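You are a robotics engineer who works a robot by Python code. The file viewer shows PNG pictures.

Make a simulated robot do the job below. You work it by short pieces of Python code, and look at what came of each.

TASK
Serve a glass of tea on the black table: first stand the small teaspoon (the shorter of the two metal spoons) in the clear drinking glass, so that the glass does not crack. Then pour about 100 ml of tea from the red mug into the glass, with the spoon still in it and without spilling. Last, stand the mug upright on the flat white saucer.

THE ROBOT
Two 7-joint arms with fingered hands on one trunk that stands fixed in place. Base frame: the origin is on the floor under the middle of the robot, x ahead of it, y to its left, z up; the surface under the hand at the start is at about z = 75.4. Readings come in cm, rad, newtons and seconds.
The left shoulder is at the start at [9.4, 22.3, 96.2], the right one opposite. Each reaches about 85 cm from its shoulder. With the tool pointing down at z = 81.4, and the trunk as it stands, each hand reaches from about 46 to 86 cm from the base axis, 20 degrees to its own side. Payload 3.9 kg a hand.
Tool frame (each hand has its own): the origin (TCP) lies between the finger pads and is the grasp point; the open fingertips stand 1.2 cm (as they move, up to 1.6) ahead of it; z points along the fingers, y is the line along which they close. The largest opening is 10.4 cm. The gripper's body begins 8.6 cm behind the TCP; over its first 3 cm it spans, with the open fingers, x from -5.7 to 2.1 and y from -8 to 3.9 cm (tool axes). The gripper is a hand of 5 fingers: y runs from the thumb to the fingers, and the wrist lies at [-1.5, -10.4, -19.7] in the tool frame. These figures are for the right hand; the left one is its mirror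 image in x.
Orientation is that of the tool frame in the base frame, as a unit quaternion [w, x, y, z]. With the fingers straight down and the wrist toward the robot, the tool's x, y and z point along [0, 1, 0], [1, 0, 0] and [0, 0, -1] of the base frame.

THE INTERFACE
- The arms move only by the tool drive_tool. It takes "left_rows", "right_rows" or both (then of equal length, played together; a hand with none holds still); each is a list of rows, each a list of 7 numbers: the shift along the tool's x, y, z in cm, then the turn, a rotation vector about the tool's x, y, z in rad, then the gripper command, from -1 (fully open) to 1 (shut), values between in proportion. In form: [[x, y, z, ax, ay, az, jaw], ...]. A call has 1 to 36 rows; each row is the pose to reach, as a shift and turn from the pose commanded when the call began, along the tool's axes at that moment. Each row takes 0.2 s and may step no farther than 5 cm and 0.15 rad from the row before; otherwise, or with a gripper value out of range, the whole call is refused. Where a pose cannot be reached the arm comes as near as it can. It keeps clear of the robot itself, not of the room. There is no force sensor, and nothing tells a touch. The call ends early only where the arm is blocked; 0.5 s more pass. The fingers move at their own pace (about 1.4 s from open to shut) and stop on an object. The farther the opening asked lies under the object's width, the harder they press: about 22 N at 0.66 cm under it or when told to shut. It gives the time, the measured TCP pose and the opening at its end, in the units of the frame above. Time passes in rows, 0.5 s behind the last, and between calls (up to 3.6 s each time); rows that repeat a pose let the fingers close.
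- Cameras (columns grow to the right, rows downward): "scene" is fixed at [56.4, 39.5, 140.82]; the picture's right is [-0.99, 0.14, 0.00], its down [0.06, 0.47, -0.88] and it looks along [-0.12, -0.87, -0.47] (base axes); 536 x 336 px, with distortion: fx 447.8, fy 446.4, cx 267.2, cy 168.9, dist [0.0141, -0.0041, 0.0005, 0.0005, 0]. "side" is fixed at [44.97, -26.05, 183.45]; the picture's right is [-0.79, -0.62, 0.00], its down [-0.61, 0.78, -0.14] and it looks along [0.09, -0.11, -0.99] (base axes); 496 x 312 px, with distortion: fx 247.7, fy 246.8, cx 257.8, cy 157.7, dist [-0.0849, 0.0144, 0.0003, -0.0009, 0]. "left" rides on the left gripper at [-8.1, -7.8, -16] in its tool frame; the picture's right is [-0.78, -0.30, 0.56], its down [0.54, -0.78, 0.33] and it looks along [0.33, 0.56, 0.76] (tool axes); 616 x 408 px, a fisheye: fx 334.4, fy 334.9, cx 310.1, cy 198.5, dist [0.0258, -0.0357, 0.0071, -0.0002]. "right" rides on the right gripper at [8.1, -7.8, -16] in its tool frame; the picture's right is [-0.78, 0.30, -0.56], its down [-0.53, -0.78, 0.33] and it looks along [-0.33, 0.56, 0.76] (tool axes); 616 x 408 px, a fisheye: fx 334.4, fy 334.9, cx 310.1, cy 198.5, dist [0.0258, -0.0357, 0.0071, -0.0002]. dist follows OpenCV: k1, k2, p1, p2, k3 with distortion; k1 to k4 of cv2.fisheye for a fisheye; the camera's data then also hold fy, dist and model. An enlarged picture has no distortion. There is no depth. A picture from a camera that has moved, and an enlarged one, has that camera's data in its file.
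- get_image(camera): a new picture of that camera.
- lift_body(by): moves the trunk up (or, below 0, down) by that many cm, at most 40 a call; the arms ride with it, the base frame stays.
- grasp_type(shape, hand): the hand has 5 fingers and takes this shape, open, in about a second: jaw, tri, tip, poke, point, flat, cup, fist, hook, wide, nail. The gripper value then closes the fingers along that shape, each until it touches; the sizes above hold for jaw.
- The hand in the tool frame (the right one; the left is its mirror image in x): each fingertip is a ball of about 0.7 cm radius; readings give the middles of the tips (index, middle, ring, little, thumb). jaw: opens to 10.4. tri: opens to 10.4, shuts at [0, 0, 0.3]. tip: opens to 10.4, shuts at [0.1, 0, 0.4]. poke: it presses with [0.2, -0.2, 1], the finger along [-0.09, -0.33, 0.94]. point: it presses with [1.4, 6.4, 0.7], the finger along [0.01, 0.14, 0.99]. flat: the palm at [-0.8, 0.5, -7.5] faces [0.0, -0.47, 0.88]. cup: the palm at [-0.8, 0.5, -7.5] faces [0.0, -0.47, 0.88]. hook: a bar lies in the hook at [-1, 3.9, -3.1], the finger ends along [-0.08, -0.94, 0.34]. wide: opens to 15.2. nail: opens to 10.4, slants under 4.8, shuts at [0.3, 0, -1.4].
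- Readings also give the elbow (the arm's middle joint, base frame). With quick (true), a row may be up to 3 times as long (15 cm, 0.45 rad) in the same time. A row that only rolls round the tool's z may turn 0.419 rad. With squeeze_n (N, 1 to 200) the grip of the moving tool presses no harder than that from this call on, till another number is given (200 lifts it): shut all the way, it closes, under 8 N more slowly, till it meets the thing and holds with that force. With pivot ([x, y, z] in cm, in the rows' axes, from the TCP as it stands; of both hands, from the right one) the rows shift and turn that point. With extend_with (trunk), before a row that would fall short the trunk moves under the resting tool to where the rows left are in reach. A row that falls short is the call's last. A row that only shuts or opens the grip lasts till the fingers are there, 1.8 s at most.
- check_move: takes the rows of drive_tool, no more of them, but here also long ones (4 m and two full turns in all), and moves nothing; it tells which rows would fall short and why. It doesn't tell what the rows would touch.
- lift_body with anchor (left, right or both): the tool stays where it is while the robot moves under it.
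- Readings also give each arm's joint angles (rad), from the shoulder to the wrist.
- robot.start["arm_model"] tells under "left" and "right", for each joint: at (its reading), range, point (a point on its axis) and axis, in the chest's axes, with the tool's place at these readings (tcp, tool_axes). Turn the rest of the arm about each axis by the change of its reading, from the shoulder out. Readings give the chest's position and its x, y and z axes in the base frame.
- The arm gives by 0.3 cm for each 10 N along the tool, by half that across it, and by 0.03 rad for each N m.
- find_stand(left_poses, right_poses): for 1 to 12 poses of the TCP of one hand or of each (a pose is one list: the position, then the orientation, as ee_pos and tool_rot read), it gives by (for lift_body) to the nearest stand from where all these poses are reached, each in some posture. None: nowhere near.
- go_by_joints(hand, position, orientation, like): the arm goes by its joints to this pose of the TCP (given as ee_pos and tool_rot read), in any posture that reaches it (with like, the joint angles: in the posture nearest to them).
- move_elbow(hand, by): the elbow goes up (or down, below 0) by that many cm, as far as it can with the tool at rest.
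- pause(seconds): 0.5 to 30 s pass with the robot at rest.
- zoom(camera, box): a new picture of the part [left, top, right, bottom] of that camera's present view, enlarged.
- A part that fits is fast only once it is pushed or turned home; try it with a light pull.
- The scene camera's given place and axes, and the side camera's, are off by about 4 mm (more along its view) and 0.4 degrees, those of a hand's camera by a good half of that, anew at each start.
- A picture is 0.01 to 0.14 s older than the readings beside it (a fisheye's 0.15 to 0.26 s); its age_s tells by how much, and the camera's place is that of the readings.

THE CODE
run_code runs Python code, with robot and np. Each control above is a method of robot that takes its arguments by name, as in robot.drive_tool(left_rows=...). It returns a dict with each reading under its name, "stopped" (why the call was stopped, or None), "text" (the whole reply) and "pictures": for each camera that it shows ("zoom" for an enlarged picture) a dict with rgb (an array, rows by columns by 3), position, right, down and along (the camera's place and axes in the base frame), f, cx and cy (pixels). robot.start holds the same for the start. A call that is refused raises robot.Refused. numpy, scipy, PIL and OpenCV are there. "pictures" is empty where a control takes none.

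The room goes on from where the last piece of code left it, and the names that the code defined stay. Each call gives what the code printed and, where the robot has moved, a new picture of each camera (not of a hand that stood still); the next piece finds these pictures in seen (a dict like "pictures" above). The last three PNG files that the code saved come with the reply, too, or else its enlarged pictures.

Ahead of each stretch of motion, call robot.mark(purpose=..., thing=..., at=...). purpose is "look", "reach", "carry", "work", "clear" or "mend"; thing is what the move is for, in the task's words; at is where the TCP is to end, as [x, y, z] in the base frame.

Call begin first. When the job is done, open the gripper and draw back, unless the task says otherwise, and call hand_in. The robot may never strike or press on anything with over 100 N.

Request:
begin()

```text
The code runs in /workdir/runs/start0.
time_s: 0.0
left_ee_pos: [36.85, -3.88, 114.19]
left_tool_rot: [-0.001, 0.707, 0.707, -0.001]
left_opening: 10.37
left_shape: jaw
left_fingertips: [[-0.58, 5.81, 0.34], [1.08, 5.89, 0.39], [2.75, 6.0, 0.0], [4.24, 5.75, -1.94], [0.0, -5.9, 0.19]]
left_joint angles: [2.702, 0.131, -1.154, 1.538, -1.382, 2.011, -1.653]
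left_elbow: [30.91, 24.97, 120.67]
right_ee_pos: [37.57, -48.2, 112.42]
right_tool_rot: [-0.002, 0.707, 0.707, 0.0]
right_opening: 10.34
right_shape: jaw
right_fingertips: [[0.58, 5.81, 0.3], [-1.17, 5.91, 0.37], [-2.79, 5.91, 0.03], [-4.34, 5.69, -1.84], [0.05, -5.92, 0.13]]
right_joint angles: [0.675, 2.047, 0.375, 1.51, 2.025, -1.663, 0.113]
right_elbow: [5.4, -51.08, 111.26]
trunk travel left (down, up): [-10.0, 29.1]
chest position: [5.63, -0.2, 97.28]
chest axes: [[0.955, 0.0005, -0.2965], [0.0002, 1.0, 0.0022], [0.2965, -0.0022, 0.955]]
at 0 s; pictures: scene, right, left, side
```

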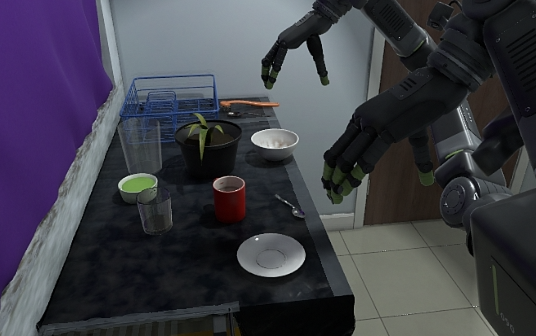

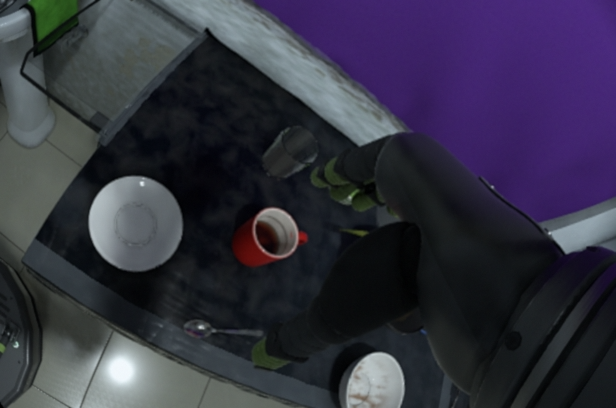

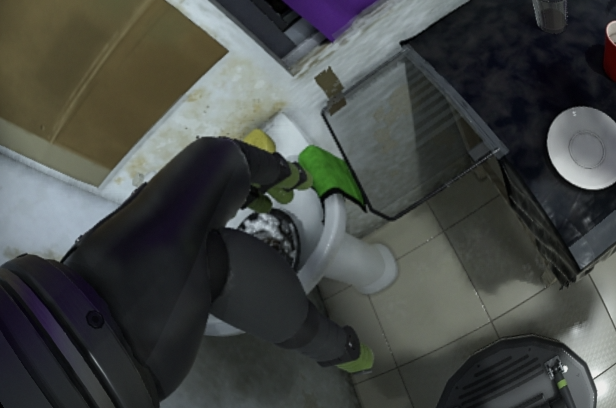

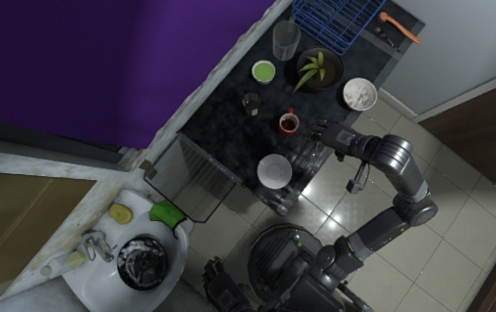

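```python
import numpy as np, cv2
from PIL import Image
print(robot.start.keys())
for k,v in robot.start['pictures'].items():
    print(k,{a:(b if a!='rgb' else b.shape) for a,b in v.items()})
print(robot.start['arm_model'])
z=robot.zoom(camera='scene',box=[100,60,340,290])
print({a:(b if a!='rgb' else b.shape) for a,b in z['pictures']['zoom'].items()})
z=robot.zoom(camera='side',box=[230,0,430,200])
```

```text
dict_keys(['stopped', 'text', 'time_s', 'left_ee_pos', 'left_tool_rot', 'left_opening', 'left_shape', 'left_fingertips', 'left_joint angles', 'left_elbow', 'right_ee_pos', 'right_tool_rot', 'right_opening', 'right_shape', 'right_fingertips', 'right_joint angles', 'right_elbow', 'trunk travel left (down, up)', 'chest position', 'chest axes', 'pictures', 'arm_model'])
scene {'position': array([ 56.4 ,  39.5 , 140.82]), 'right': array([-0.9905,  0.1376,  0.    ]), 'down': array([ 0.0649,  0.4672, -0.8818]), 'along': array([-0.1214, -0.8734, -0.4717]), 'f': 447.8, 'cx': 267.2, 'cy': 168.9, 'fy': 446.4, 'dist': array([ 0.0141, -0.0041,  0.0005,  0.0005,  0.    ]), 'model': 'radial', 'age_s': 0.086, 'rgb': (336, 536, 3)}
right {'position': array([ 30.01, -40.05, 128.5 ]), 'right': array([ 0.2963, -0.7774,  0.5548]), 'down': array([-0.7773, -0.5339, -0.3327]), 'along': array([ 0.5549, -0.3327, -0.7625]), 'f': 334.4, 'cx': 310.1, 'cy': 198.5, 'fy': 334.9, 'dist': array([ 0.0258, -0.0357,  0.0071, -0.0002]), 'model': 'fisheye', 'age_s': 0.183, 'rgb': (408, 616, 3)}
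left {'position': array([ 29.  , -12.09, 130.18]), 'right': array([-0.2965, -0.7752, -0.5579]), 'down': array([-0.7771,  0.5354, -0.3311]), 'along': array([ 0.5553,  0.3354, -0.7611]), 'f': 334.4, 'cx': 310.1, 'cy': 198.5, 'fy': 334.9, 'dist': array([ 0.0258, -0.0357,  0.0071, -0.0002]), 'model': 'fisheye', 'age_s': 0.247, 'rgb': (408, 616, 3)}
side {'position': array([ 44.97, -26.05, 183.45]), 'right': array([-0.7873, -0.6166,  0.    ]), 'down': array([-0.6106,  0.7796, -0.1391]), 'along': array([ 0.0858, -0.1095, -0.9903]), 'f': 247.7, 'cx': 257.8, 'cy': 157.7, 'fy': 246.8, 'dist': array([-0.0849,  0.0144,  0.0003, -0.0009,  0.    ]), 'model': 'radial', 'age_s': 0.045, 'rgb': (312, 496, 3)}
{'left': {'at': [2.70247, 0.13142, -1.15314, 1.53798, -1.3823, 2.01027, -1.65248], 'range': [[-1.15192, 2.96706], [-0.40143, 2.56563], [-2.56563, 2.56563], [0.03491, 2.51327], [-2.86234, 2.86234], [-2.00713, 2.00713], [-3.00197, 3.00197]], 'point': [[3.88, 15.57, 0.0], [3.89, 22.52, -0.01], [8.02, 23.82, 8.81], [17.03, 25.05, 29.96], [14.95, 16.67, 34.75], [8.72, -1.85, 41.16], [13.18, -1.87, 37.95]], 'axis': [[-0.0007, -1.0, 0.0021], [-0.9057, 0.0015, 0.424], [-0.4204, -0.1327, -0.8976], [0.8501, -0.4033, -0.3386], [0.3031, 0.9005, -0.3117], [0.5823, 0.0839, 0.8086], [-0.8116, 0.0029, 0.5842]], 'slides': [False, False, False, False, False, False, False], 'tcp': [24.54, -3.42, 25.43], 'tool_axes': [[0.001, 1.0, -0.0036], [0.955, 0.0002, 0.2966], [0.2966, -0.0037, -0.955]]}, 'right': {'at': [0.67544, 2.04657, 0.37559, 1.50919, 2.02406, -1.66417, 0.11345], 'range': [[-1.15192, 2.96706], [-0.40143, 2.56563], [-2.56563, 2.56563], [0.03491, 2.51327], [-2.86234, 2.86234], [-2.00713, 2.00713], [-3.00197, 3.00197]], 'point': [[3.86, -15.14, 0.07], [3.86, -22.09, 0.08], [1.03, -30.82, 3.61],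 [-4.52, -50.84, 13.52], [-0.29, -51.53, 22.42], [10.05, -49.18, 40.04], [14.51, -49.19, 36.83]], 'axis': [[-0.0007, -1.0, 0.0021], [-0.7797, -0.0008, -0.6261], [-0.2874, -0.888, 0.359], [-0.8035, 0.4275, 0.4142], [0.5026, 0.1144, 0.8569], [0.065, -0.9934, 0.0945], [0.8115, -0.0025, -0.5844]], 'slides': [False, False, False, False, False, False, False], 'tcp': [25.87, -47.74, 24.3], 'tool_axes': [[0.0012, 1.0, -0.0026], [0.9551, -0.0004, 0.2964], [0.2964, -0.0028, -0.9551]]}}
{'position': array([ 56.4 ,  39.5 , 140.82]), 'right': array([-0.9905,  0.1376,  0.    ]), 'down': array([ 0.0649,  0.4672, -0.8818]), 'along': array([-0.1214, -0.8734, -0.4717]), 'f': 644.7, 'cx': 335.7, 'cy': 157.1, 'age_s': 0.086, 'rgb': (332, 536, 3)}
at 0 s; pictures: 002_zoom.png, 003_zoom.png
```

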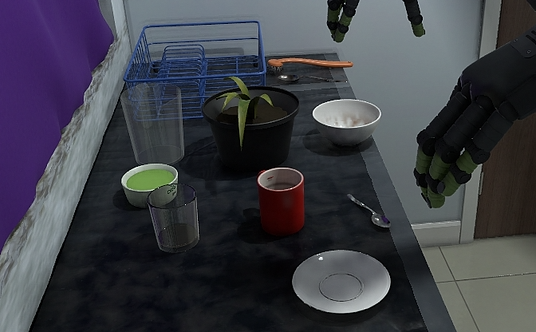

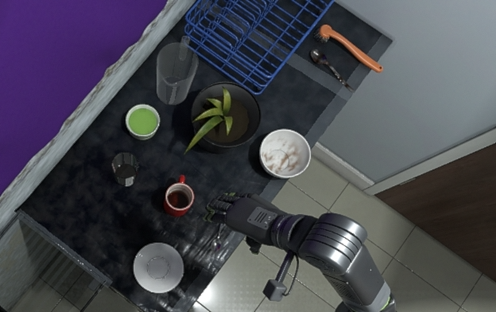

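```python
import os
def ray(p,u,v):
    f=p['f'];fy=p.get('fy',f)
    if 'model' in p and p.get('dist') is not None:
        K=np.array([[f,0,p['cx']],[0,fy,p['cy']],[0,0,1.]])
        pt=np.array([[[u,v]]],float)
        if p['model']=='fisheye':
            x,y=cv2.fisheye.undistortPoints(pt,K,np.array(p['dist'],float))[0,0]
        else:
            x,y=cv2.undistortPoints(pt,K,np.array(p['dist'],float))[0,0]
    else:
        x=(u-p['cx'])/f;y=(v-p['cy'])/fy
    d=x*np.array(p['right'])+y*np.array(p['down'])+np.array(p['along'])
    return np.array(p['position'],float),d/np.linalg.norm(d)
def onz(p,u,v,z):
    o,d=ray(p,u,v);return o+d*(z-o[2])/d[2]
def proj(p,P):
    P=np.atleast_2d(np.array(P,float))-np.array(p['position'])
    c=np.stack([P@np.array(p['right']),P@np.array(p['down']),P@np.array(p['along'])],1)
    f=p['f'];fy=p.get('fy',f)
    K=np.array([[f,0,p['cx']],[0,fy,p['cy']],[0,0,1.]])
    if 'model' in p and p.get('dist') is not None:
        if p['model']=='fisheye':
            return cv2.fisheye.projectPoints(c[None],np.zeros(3),np.zeros(3),K,np.array(p['dist'],float))[0][0]
        return cv2.projectPoints(c,np.zeros(3),np.zeros(3),K,np.array(p['dist'],float))[0][:,0]
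    return np.stack([f*c[:,0]/c[:,2]+p['cx'],fy*c[:,1]/c[:,2]+p['cy']],1)
def tri(*obs):
    A=np.zeros((3,3));b=np.zeros(3);rs=[]
    for p,u,v in obs:
        o,d=ray(p,u,v);M=np.eye(3)-np.outer(d,d);A+=M;b+=M@o;rs.append((o,M))
    X=np.linalg.solve(A,b)
    return X,[round(float(np.linalg.norm(M@(X-o))),2) for o,M in rs]
Z={}
def zm(name,cam,box,up=1.6,gam=0.75):
    p=robot.zoom(camera=cam,box=box)['pictures']['zoom'];Z[name]=p
    return p
def save(p,name,up=1,gam=1.0):
    a=p['rgb'] if isinstance(p,dict) else p
    a=(255*(a/255.)**gam).astype(np.uint8)
    if up!=1:a=cv2.resize(a,None,fx=up,fy=up,interpolation=cv2.INTER_CUBIC)
    Image.fromarray(a).save(name+'.png')
S0=robot.start['pictures']
p=zm('sc_spoon','scene',[240,175,330,231]);save(p,'a',2,0.7)
p=zm('sc_spoon2','scene',[205,80,295,136]);save(p,'b',2,0.7)
p=zm('r_spoon','right',[170,295,290,375]);save(p,'c',2,0.7)
```

```text
at 0 s; pictures: a.png, b.png, c.png
```

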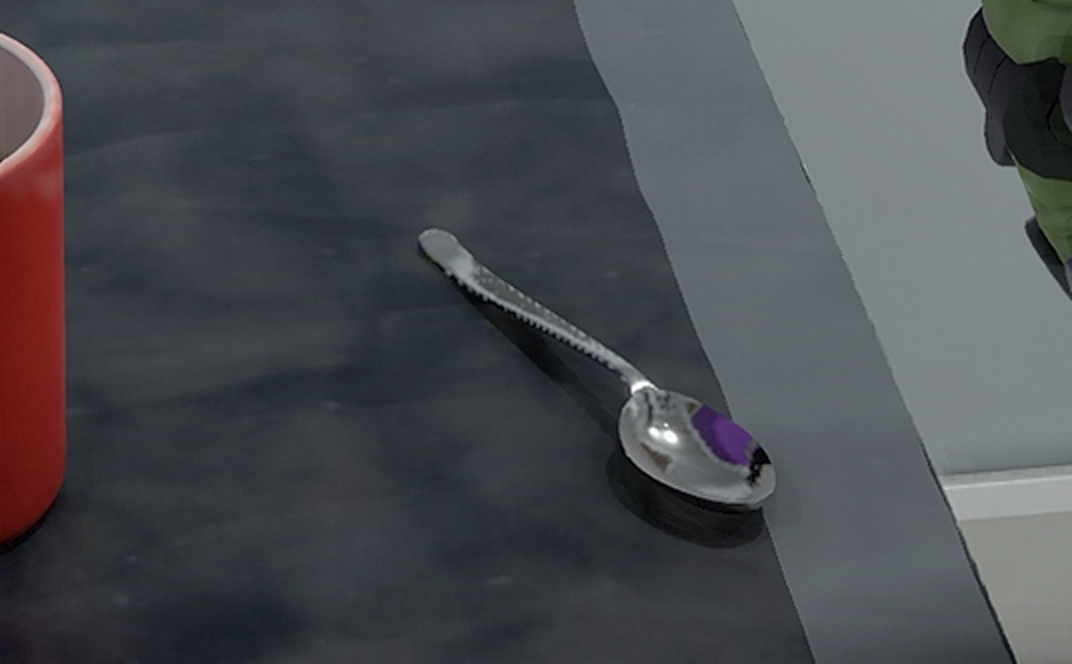

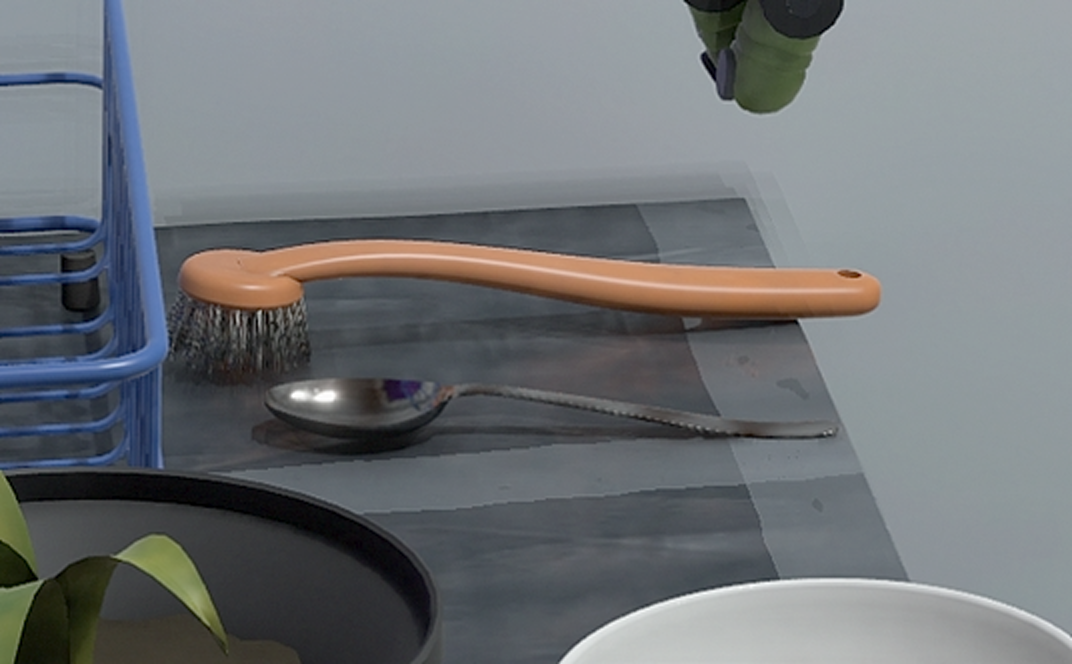

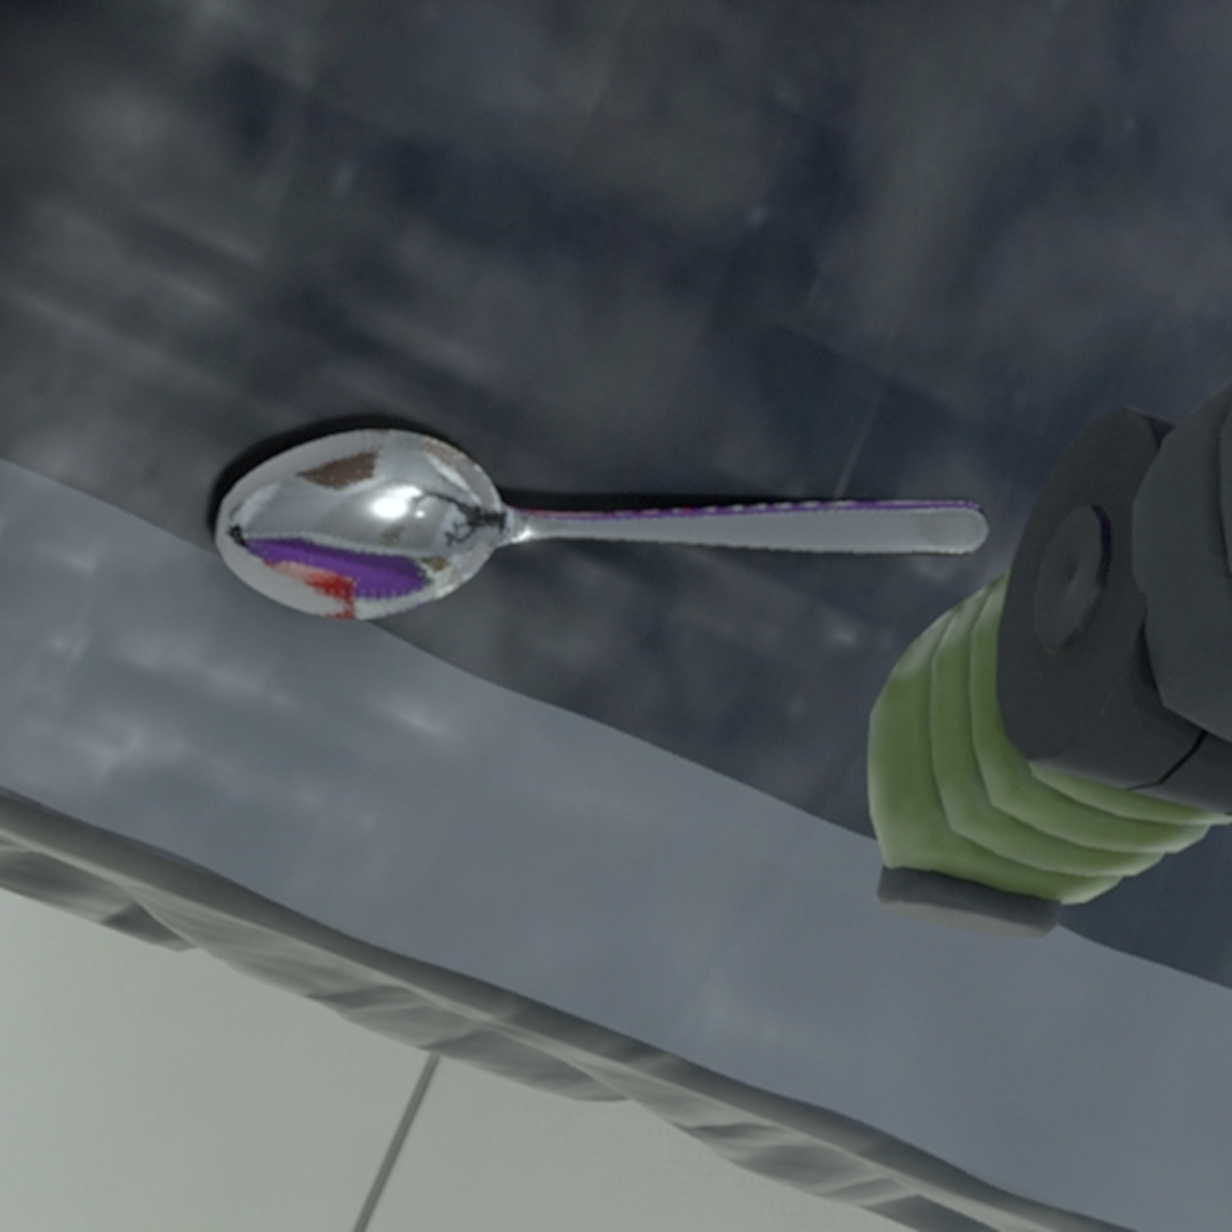

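```python
def h(u,v,up=2): return ((u+0.5)/up-0.5,(v+0.5)/up-0.5)
print('end',tri((Z['sc_spoon'],*h(428,231)),(Z['r_spoon'],*h(988,528))))
print('neck',tri((Z['sc_spoon'],*h(642,386)),(Z['r_spoon'],*h(512,525))))
print('tip',tri((Z['sc_spoon'],*h(760,503)),(Z['r_spoon'],*h(216,527))))
print(onz(Z['sc_spoon2'],*h(265,400),76.5),onz(Z['sc_spoon2'],*h(837,430),75.6))
p=zm('sc_mug','scene',[185,170,275,226]);save(p,'a',2,0.7)
p=zm('sc_glass','scene',[110,180,200,240]);save(p,'b',2,0.7)
p=zm('r_mug','right',[225,195,315,275]);save(p,'c',1.6,0.7)
```

```text
end (array([ 39.54248024, -63.44399673,  77.03073585]), [0.19, 0.19])
neck (array([ 36.2499855 , -54.91310419,  78.03274076]), [0.13, 0.13])
tip (array([ 34.56041718, -50.65293293,  77.72268597]), [0.11, 0.11])
[  49.19825267 -127.78503565   76.5       ] [  30.27712623 -124.71328284   75.6       ]
at 0 s; pictures: a.png, b.png, c.png
```

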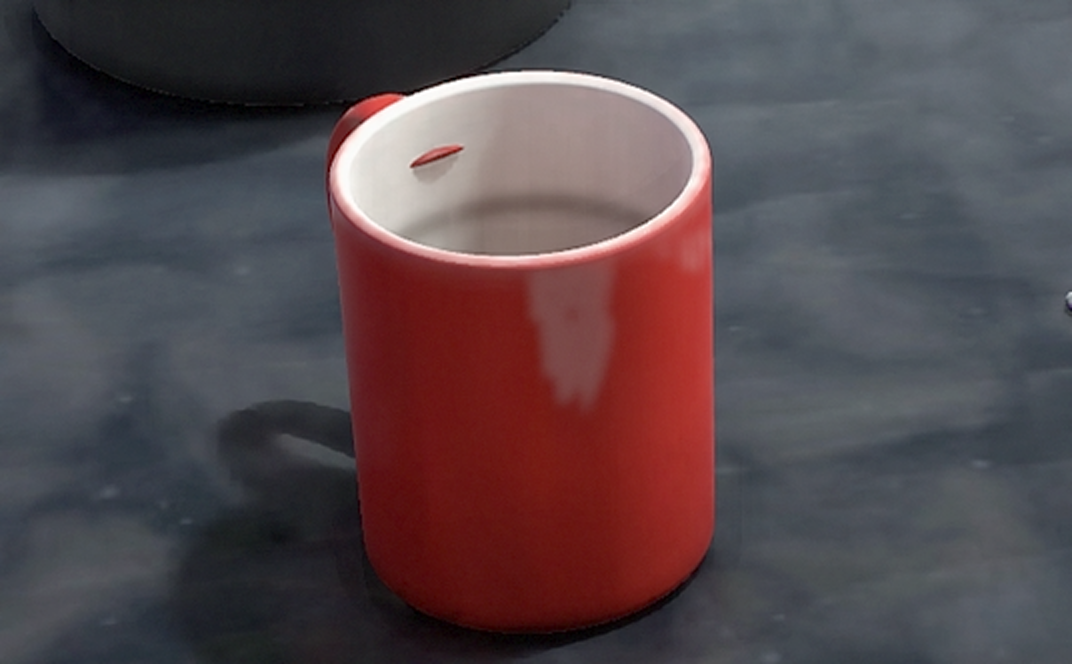

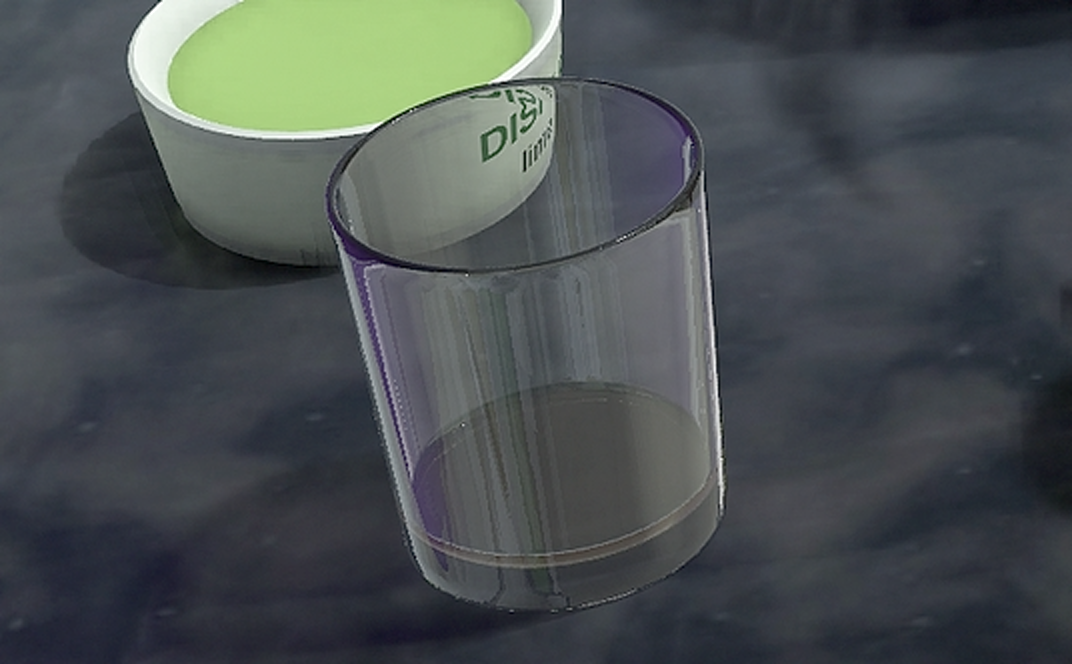

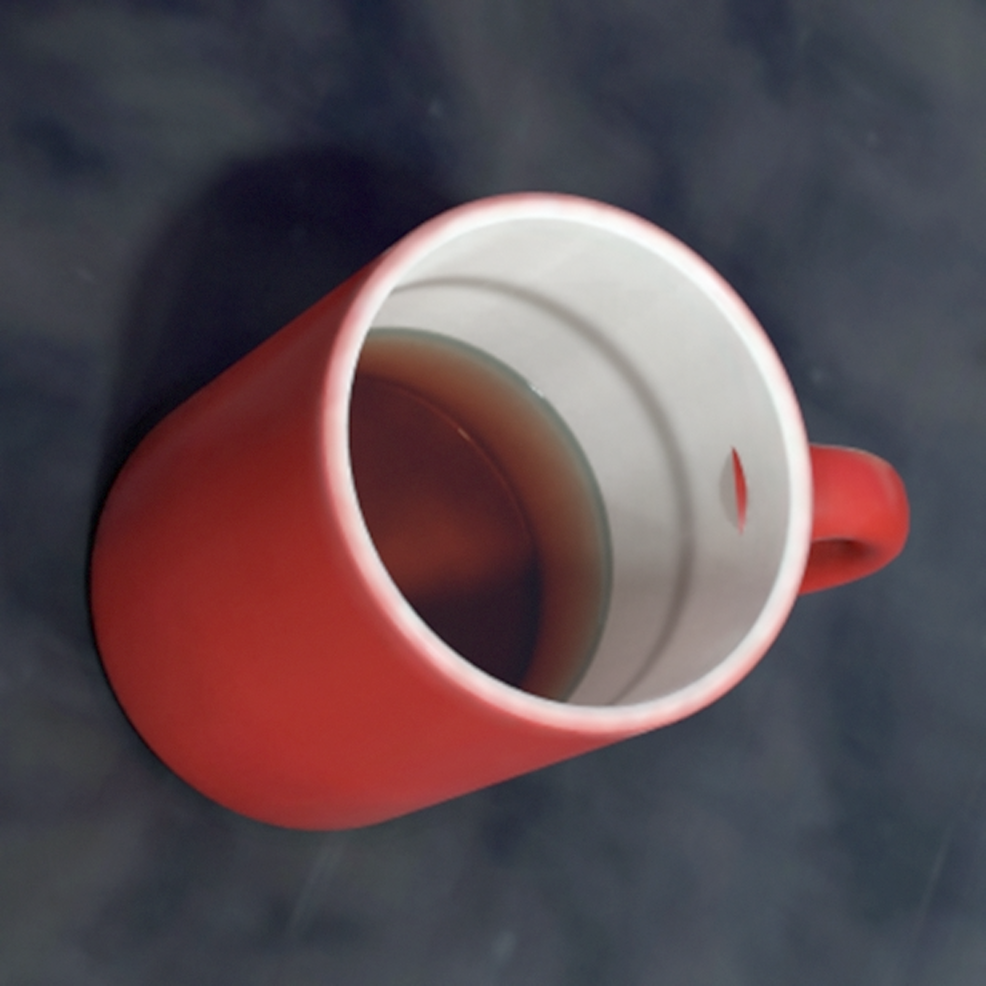

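```python
p=zm('sc_jug','scene',[90,105,200,180]);save(p,'a',2,0.7)
p=zm('r_glass','right',[250,115,330,190]);save(p,'b',1.6,0.6)
p=zm('r_saucer','right',[80,168,192,280]);save(p,'c',1.6,0.8)
```

```text
at 0 s; pictures: a.png, b.png, c.png
```

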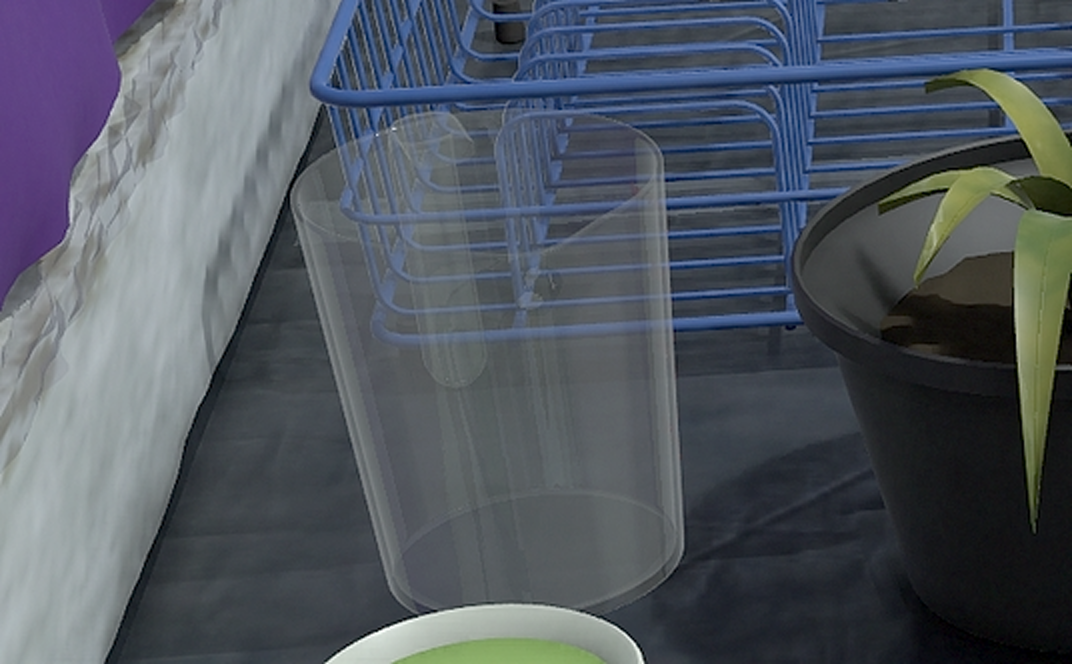

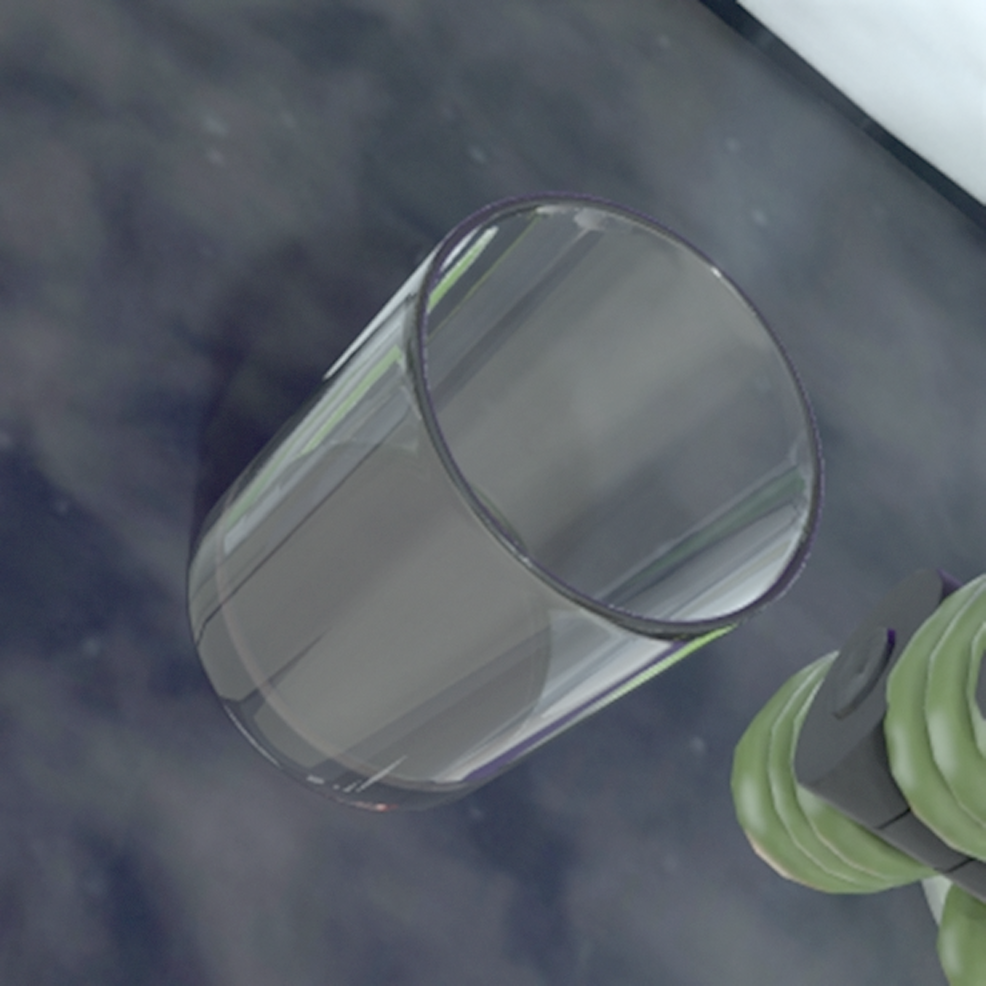

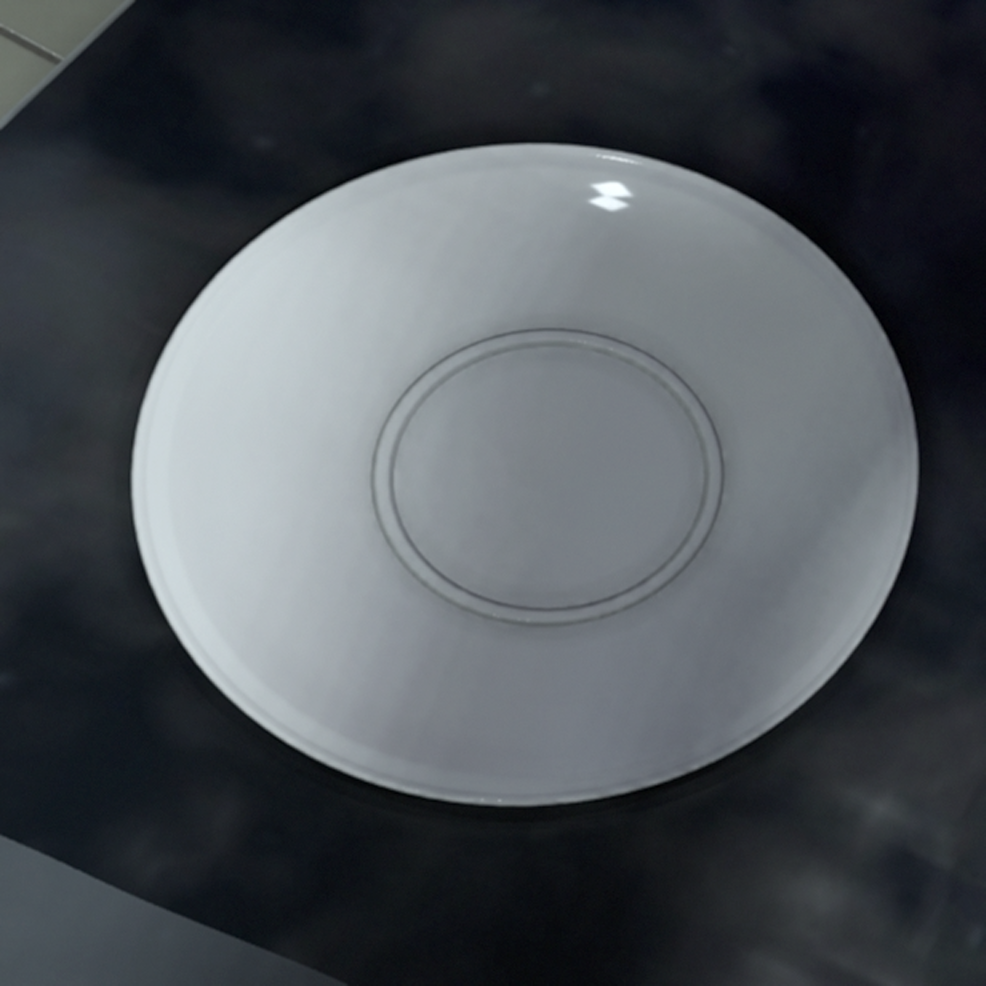

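```python
p=zm('sd_mug','side',[235,80,325,140]);save(p,'a',2,0.6)
p=zm('sc_saucer','scene',[225,225,315,285]);save(p,'b',2,0.8)
p=zm('l_all','left',[480,0,616,200]);save(p,'c',1.6,0.7)
```

```text
at 0 s; pictures: a.png, b.png, c.png
```

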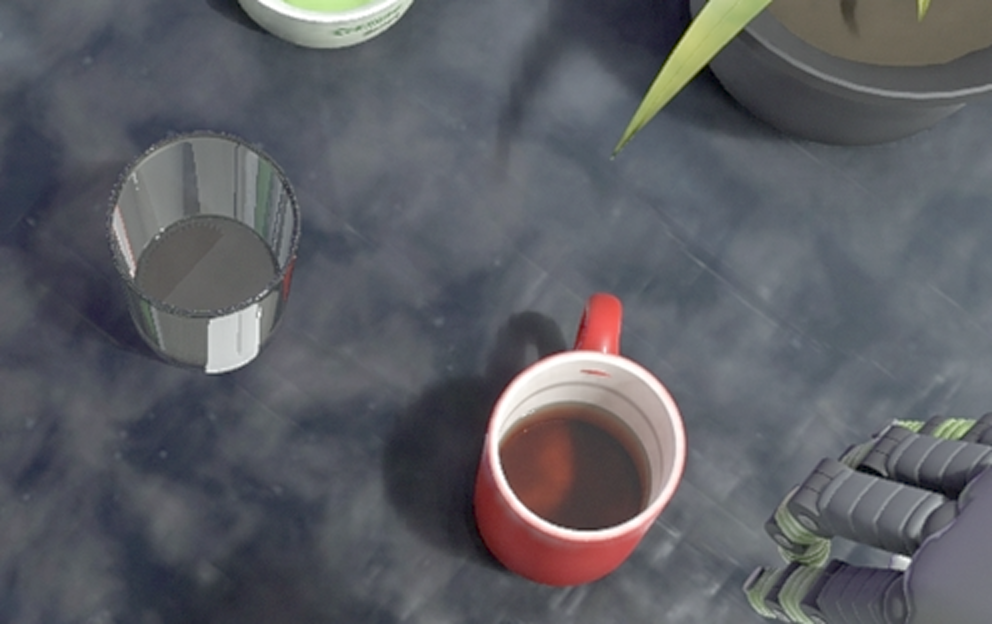

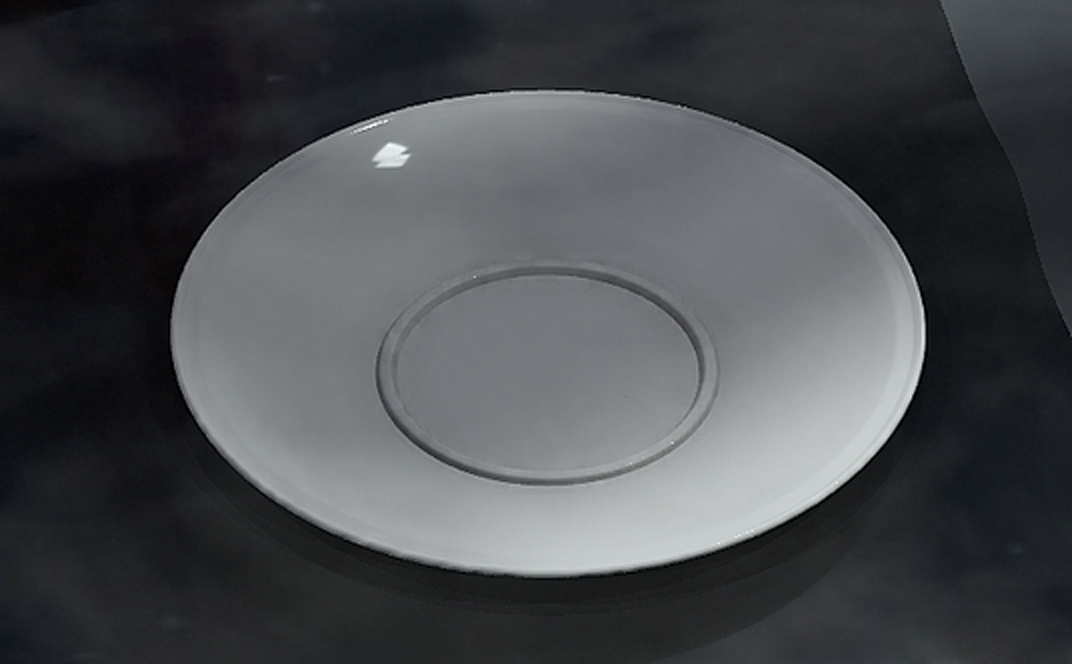

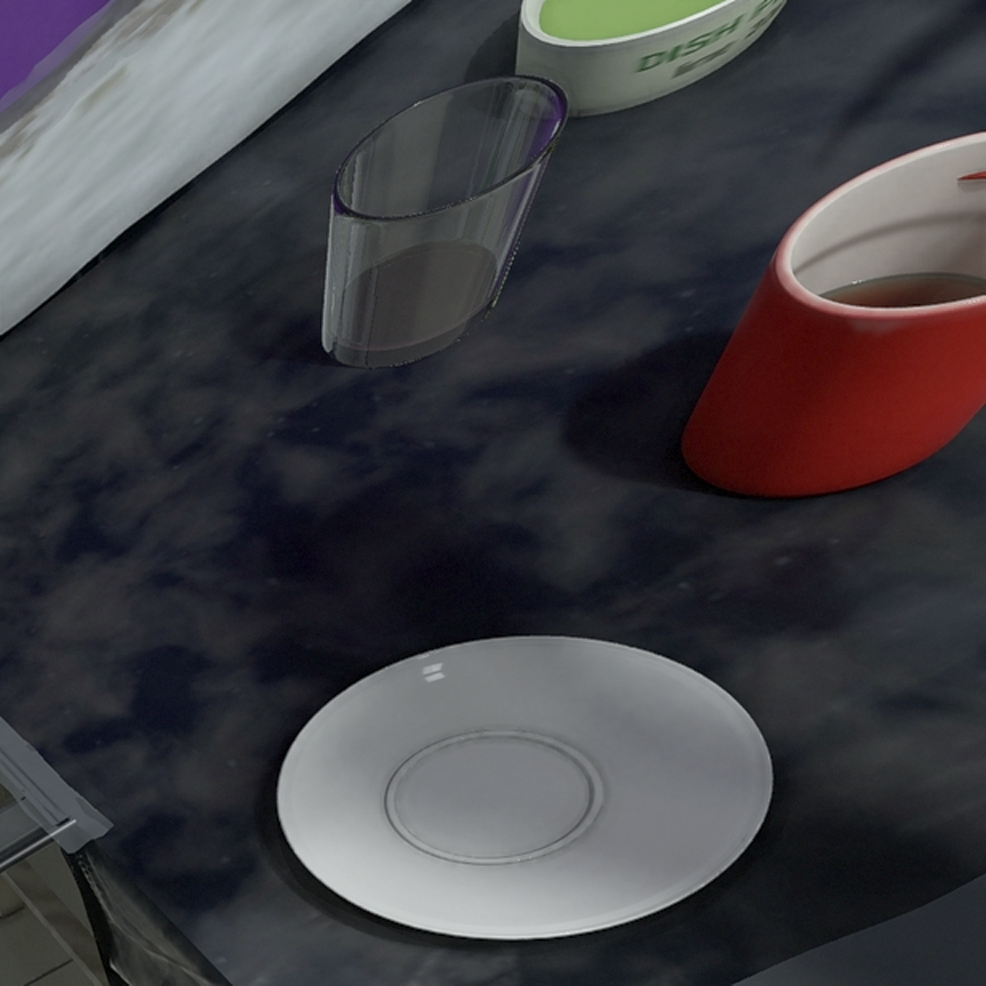

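```python
from scipy.optimize import least_squares
from scipy.spatial.transform import Rotation as Rot
UP={'sc_mug':2,'r_mug':1.6,'sd_mug':2,'l_all':1.6,'sc_glass':2,'r_glass':1.6,'sc_saucer':2,'r_saucer':1.6,'sc_spoon':2,'r_spoon':2}
OBS=[
('mug_in','sc_mug',[(348,180),(365,135),(430,98),(530,82),(620,95),(675,125),(693,160),(675,205),(610,242),(510,256),(420,245),(365,215)]),
('mug_in','r_mug',[(540,218),(640,245),(720,315),(775,410),(790,500),(775,590),(720,670),(620,706),(520,690),(430,630),(370,540),(348,430),(365,335),(420,260),(480,226)]),
('mug_in','sd_mug',[(498,447),(520,390),(590,362),(650,385),(675,445),(650,508),(585,531),(520,505)]),
('mug_in','l_all',[(792,262),(820,212),(900,168),(985,145),(820,294),(900,308),(985,295)]),
('gl','sc_glass',[(327,200),(350,147),(420,103),(500,81),(570,77),(650,92),(695,125),(705,160),(680,210),(600,252),(480,274),(390,264),(340,235)]),
('gl','r_glass',[(555,192),(650,218),(740,287),(805,385),(824,470),(805,560),(740,623),(670,638),(570,600),(470,510),(417,400),(413,320),(440,240),(490,204)]),
('gl','sd_mug',[(107,225),(135,162),(205,132),(270,158),(301,222),(275,290),(205,318),(135,290)]),
('gl','l_all',[(334,195),(360,143),(430,97),(520,75),(560,85),(568,110),(540,160),(470,200),(390,219),(345,212)]),
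('sa','sc_saucer',[(171,330),(230,200),(380,117),(545,89),(720,117),(860,200),(926,330),(870,460),(720,548),(545,577),(380,551),(230,455)]),
('sa','r_saucer',[(131,480),(200,295),(350,182),(535,142),(720,183),(860,295),(919,465),(860,640),(700,765),(515,806),(330,766),(190,650)]),
('sa','l_all',[(277,800),(330,697),(430,648),(535,635),(650,654),(740,708),(773,780),(730,865),(630,925),(510,939),(390,915),(305,862)]),
('ring','sc_saucer',[(377,375),(548,486),(719,372),(548,262)]),
('ring','r_saucer',[(372,478),(548,328),(724,470),(545,625)]),
('ring','l_all',[(385,800),(500,730),(604,795),(490,864)]),
]
PTS=[('end','sc_spoon',(428,231)),('end','r_spoon',(988,528)),('neck','sc_spoon',(642,386)),('neck','r_spoon',(512,525)),('tip','sc_spoon',(760,503)),('tip','r_spoon',(216,527))]
cams=['sc','r','sd','l']
def corr(p,c):
    q=dict(p);R=Rot.from_rotvec(c[3:]).as_matrix()
    q['position']=np.array(p['position'])+c[:3]
    for k in('right','down','along'):q[k]=R@np.array(p[k])
    return q
C0={'mug_in':[52,-55,85,3.5],'gl':[68,-55,84,3.8],'sa':[44,-37,77,7.5],'ring':[44,-37,76,3.3]}
P0={'end':[39.5,-63.4,77],'neck':[36,-55,78],'tip':[34.5,-50.6,77.7]}
def unpack(x):
    cc={c:x[6*i:6*i+6] for i,c in enumerate(cams)};i=24;C={};P={}
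    for k in C0:C[k]=x[i:i+4];i+=4
    for k in P0:P[k]=x[i:i+3];i+=3
    return cc,C,P
def res(x,w=1):
    cc,C,P=unpack(x);r=[]
    for k,im,pts in OBS:
        p=corr(Z[im],cc[im.split('_')[0]])
        for u,v in pts:
            X=onz(p,*h(u,v,UP[im]),C[k][2]);r.append((np.linalg.norm(X[:2]-C[k][:2])-C[k][3])/0.06)
    for k,im,uv in PTS:
        p=corr(Z[im],cc[im.split('_')[0]]);o,d=ray(p,*h(*uv,UP[im]));e=P[k]-o;r+=list((e-d*(e@d))/0.1)
    for c in cams:
        s=1 if c in('sc','sd') else 0.6
        r+=list(w*cc[c][:3]/(0.35*s))+list(w*cc[c][3:]/(0.005*s))
    return np.array(r)
x0=np.r_[np.zeros(24),np.concatenate(list(C0.values())),np.concatenate(list(P0.values()))]
np.set_printoptions(precision=3,suppress=True,linewidth=150)
for w in(100,1):
    s=least_squares(res,x0,args=(w,),loss='soft_l1');cc,C,P=unpack(s.x);print(s.cost,cc,C,P,sep='\n')
def circ(p,pts,up,z):
    X=np.array([onz(p,*h(u,v,up),z)[:2] for u,v in pts])
    s=least_squares(lambda a:np.linalg.norm(X-a[:2],axis=1)-a[2],[*X.mean(0),3]);return s.x,np.abs(s.fun).max()
for k,im,pts in OBS: print(k,im,circ(Z[im],pts,UP[im],C[k][2]))
```

```text
262.7938843076683
{'sc': array([-0.004,  0.001, -0.002,  0.   ,  0.   , -0.003]), 'r': array([-0.   , -0.001,  0.   , -0.   ,  0.   , -0.   ]), 'sd': array([ 0.001,  0.002, -0.   ,  0.   , -0.   ,  0.   ]), 'l': array([ 0.001,  0.   ,  0.001, -0.   , -0.   ,  0.   ])}
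{'mug_in': array([ 52.27 , -55.642,  85.85 ,   3.546]), 'gl': array([ 70.236, -53.583,  85.376,   3.992]), 'sa': array([ 44.698, -36.983,  78.453,   7.395]), 'ring': array([ 44.711, -36.967,  77.102,   3.398])}
{'end': array([ 39.404, -63.341,  77.12 ]), 'neck': array([ 36.126, -54.854,  78.073]), 'tip': array([ 34.443, -50.607,  77.744])}
41.96894380154774
{'sc': array([-0.103, -0.622,  0.089,  0.006, -0.003, -0.004]), 'r': array([-0.018, -0.153, -0.018, -0.001,  0.004,  0.002]), 'sd': array([-0.035,  0.164,  0.058,  0.003,  0.001,  0.004]), 'l': array([ 0.07 ,  0.351, -0.035, -0.001, -0.001, -0.002])}
{'mug_in': array([ 52.282, -55.786,  85.463,   3.562]), 'gl': array([ 70.194, -53.598,  85.133,   3.964]), 'sa': array([ 44.657, -37.082,  78.113,   7.394]), 'ring': array([ 44.661, -37.083,  76.76 ,   3.393])}
{'end': array([ 39.308, -63.814,  76.391]), 'neck': array([ 36.008, -55.223,  77.42 ]), 'tip': array([ 34.314, -50.93 ,  77.124])}
mug_in sc_mug (array([ 52.644, -56.447,   3.628]), np.float64(0.0431626761165127))
mug_in r_mug (array([ 52.444, -55.671,   3.577]), np.float64(0.08881874815668667))
mug_in sd_mug (array([ 52.273, -56.235,   3.563]), np.float64(0.07815445158147005))
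mug_in l_all (array([ 52.273, -55.875,   3.453]), np.float64(0.06816481230774585))
gl sc_glass (array([ 70.662, -54.028,   4.026]), np.float64(0.06843203302894807))
gl r_glass (array([ 70.474, -53.543,   3.996]), np.float64(0.06819642850417251))
gl sd_mug (array([ 70.204, -54.138,   3.956]), np.float64(0.034726635101120173))
gl l_all (array([ 70.145, -53.771,   3.931]), np.float64(0.10474342931043124))
sa sc_saucer (array([ 44.852, -37.43 ,   7.479]), np.float64(0.09423094602445659))
sa r_saucer (array([ 44.889, -36.893,   7.396]), np.float64(0.050759382304429224))
sa l_all (array([ 44.588, -37.332,   7.408]), np.float64(0.22428385091004177))
ring sc_saucer (array([ 44.856, -37.418,   3.43 ]), np.float64(0.016590657585692004))
ring r_saucer (array([ 44.917, -36.891,   3.409]), np.float64(0.001549594654772779))
ring l_all (array([ 44.567, -37.347,   3.383]), np.float64(0.012161342634483763))
at 0 s; pictures: none, as the robot has not moved
```

```python
def ortho(p,x0,x1,y0,y1,z,s=0.05):
    xs=np.arange(x1,x0,-s);ys=np.arange(y1,y0,-s)
    X,Y=np.meshgrid(xs,ys,indexing='ij')
    uv=proj(p,np.stack([X.ravel(),Y.ravel(),np.full(X.size,z)],1)).astype(np.float32)
    return cv2.remap(p['rgb'],uv[:,0].reshape(X.shape),uv[:,1].reshape(X.shape),cv2.INTER_LINEAR)
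zm('sc_T','scene',[110,170,340,300]);zm('r_T','right',[80,100,330,350]);zm('sd_T','side',[220,70,340,210])
ims=[]
for n in ['sc_T','r_T','sd_T','l_all']:
    o=ortho(corr(Z[n],cc[n.split('_')[0]]),28,78,-72,-26,75.9,0.08)
    ims.append(np.clip((o/255.)**0.6*300,0,255).astype(np.uint8))
save(np.vstack([np.hstack(ims[:2]),np.hstack(ims[2:])]),'a')
```

```text
at 0 s; pictures: a.png
```

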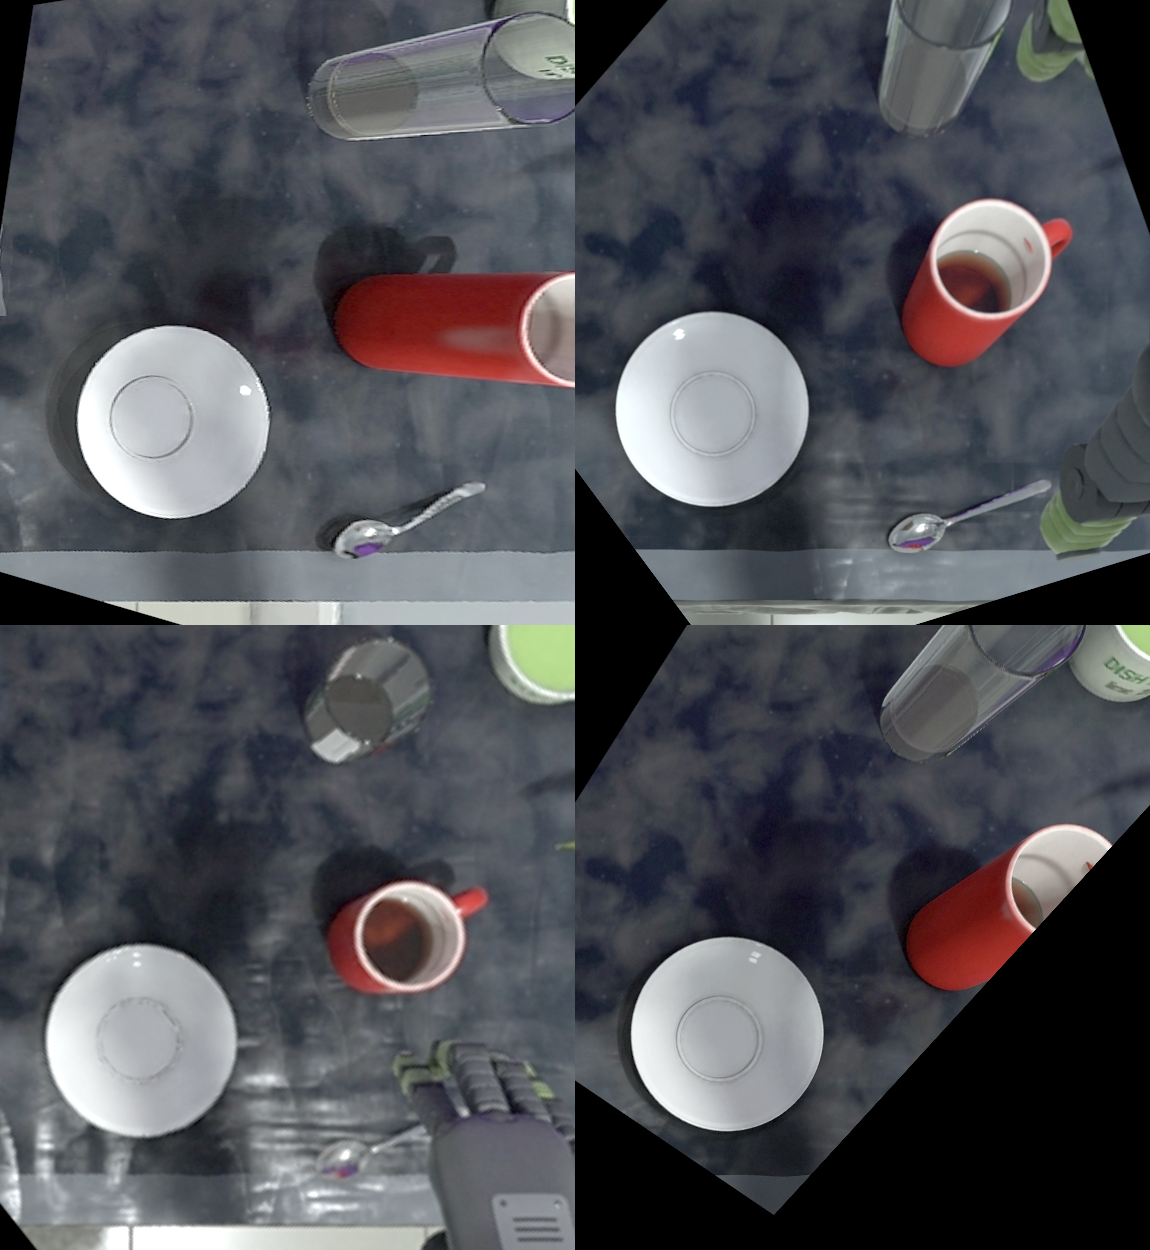

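```python
def gray(o):
    g=cv2.cvtColor(o,cv2.COLOR_RGB2GRAY).astype(np.float32);g=np.log(g+5)
    return cv2.GaussianBlur(g,(0,0),1.5)-cv2.GaussianBlur(g,(0,0),12)
def matches(pa,pb,z,box=(28,78,-72,-26),s=0.08,W=28,S=12,thr=0.8):
    x0,x1,y0,y1=box
    oa=ortho(pa,*box,z,s);ob=ortho(pb,*box,z,s);a=gray(oa);b=gray(ob);out=[]
    for i in range(W+S,a.shape[0]-W-S,30):
        for j in range(W+S,a.shape[1]-W-S,30):
            ta=oa[i-W-8:i+W+8,j-W-8:j+W+8];tb=ob[i-W-S:i+W+S,j-W-S:j+W+S]
            if ta.max()>95 or tb.max()>95 or (ta.sum(2)==0).any() or (tb.sum(2)==0).any():continue
            m=cv2.matchTemplate(b[i-W-S:i+W+S,j-W-S:j+W+S],a[i-W:i+W,j-W:j+W],cv2.TM_CCOEFF_NORMED)
            _,mx,_,(u,v)=cv2.minMaxLoc(m)
            if mx<thr or u in(0,2*S) or v in(0,2*S):continue
            du=0.5*(m[v,u-1]-m[v,u+1])/(m[v,u-1]-2*m[v,u]+m[v,u+1]);dv=0.5*(m[v-1,u]-m[v+1,u])/(m[v-1,u]-2*m[v,u]+m[v+1,u])
            A=[x1-i*s,y1-j*s,z];B=[x1-(i+v+dv-S)*s,y1-(j+u+du-S)*s,z]
            out.append((proj(pa,A)[0],proj(pb,B)[0]))
    return out
M=[]
for a,b in [('r_T','sc_T'),('r_T','sd_T'),('r_T','l_all'),('sc_T','l_all'),('sc_T','sd_T')]:
    m=matches(corr(Z[a],cc[a.split('_')[0]]),corr(Z[b],cc[b.split('_')[0]]),75.9);print(a,b,len(m));M.append((a,b,m))
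def res2(x,fix=None):
    r=list(res(x[:-1]));cc,C,P=unpack(x);z=x[-1]
    for a,b,m in M:
        pa=corr(Z[a],cc[a.split('_')[0]]);pb=corr(Z[b],cc[b.split('_')[0]])
        for ua,ub in m[::2]: r+=list((onz(pa,*ua,z)-onz(pb,*ub,z))[:2]/0.1)
    if fix:r.append((z-fix)/0.01)
    return np.array(r)
for fix in(75.4,None):
    s2=least_squares(res2,np.r_[s.x,75.9],args=(fix,),loss='soft_l1');cc,C,P=unpack(s2.x);print(s2.cost,s2.x[-1],cc,C,P,sep='\n')
```

```text
r_T sc_T 78
r_T sd_T 78
r_T l_all 70
sc_T l_all 63
sc_T sd_T 78
84.24112028203884
75.40067031124327
{'sc': array([-0.094,  0.017, -0.146,  0.005, -0.005, -0.004]), 'r': array([-0.169, -0.405, -0.306, -0.   ,  0.001,  0.003]), 'sd': array([ 0.444, -0.012,  0.324,  0.003,  0.006,  0.006]), 'l': array([ 0.069,  0.387, -0.243, -0.   , -0.001, -0.003])}
{'mug_in': array([ 52.452, -56.16 ,  84.764,   3.598]), 'gl': array([ 70.519, -53.91 ,  84.495,   4.001]), 'sa': array([ 44.776, -37.255,  77.318,   7.474]), 'ring': array([ 44.782, -37.259,  75.956,   3.429])}
{'end': array([ 39.376, -64.259,  75.588]), 'neck': array([ 36.038, -55.59 ,  76.606]), 'tip': array([ 34.325, -51.254,  76.299])}
80.64583827268939
76.4536002119114
{'sc': array([-0.337, -0.706, -0.016,  0.005, -0.005, -0.004]), 'r': array([-0.127, -0.083,  0.002,  0.   ,  0.001,  0.003]), 'sd': array([ 0.382,  0.026, -0.028,  0.004,  0.006,  0.006]), 'l': array([ 0.118,  0.355,  0.014, -0.   , -0.002, -0.003])}
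{'mug_in': array([ 52.207, -55.593,  85.681,   3.55 ]), 'gl': array([ 70.031, -53.376,  85.418,   3.947]), 'sa': array([ 44.645, -36.943,  78.333,   7.372]), 'ring': array([ 44.651, -36.946,  76.991,   3.382])}
{'end': array([ 39.31 , -63.559,  76.647]), 'neck': array([ 36.02 , -55.02 ,  77.641]), 'tip': array([ 34.332, -50.747,  77.334])}
at 0 s; pictures: none, as the robot has not moved
```

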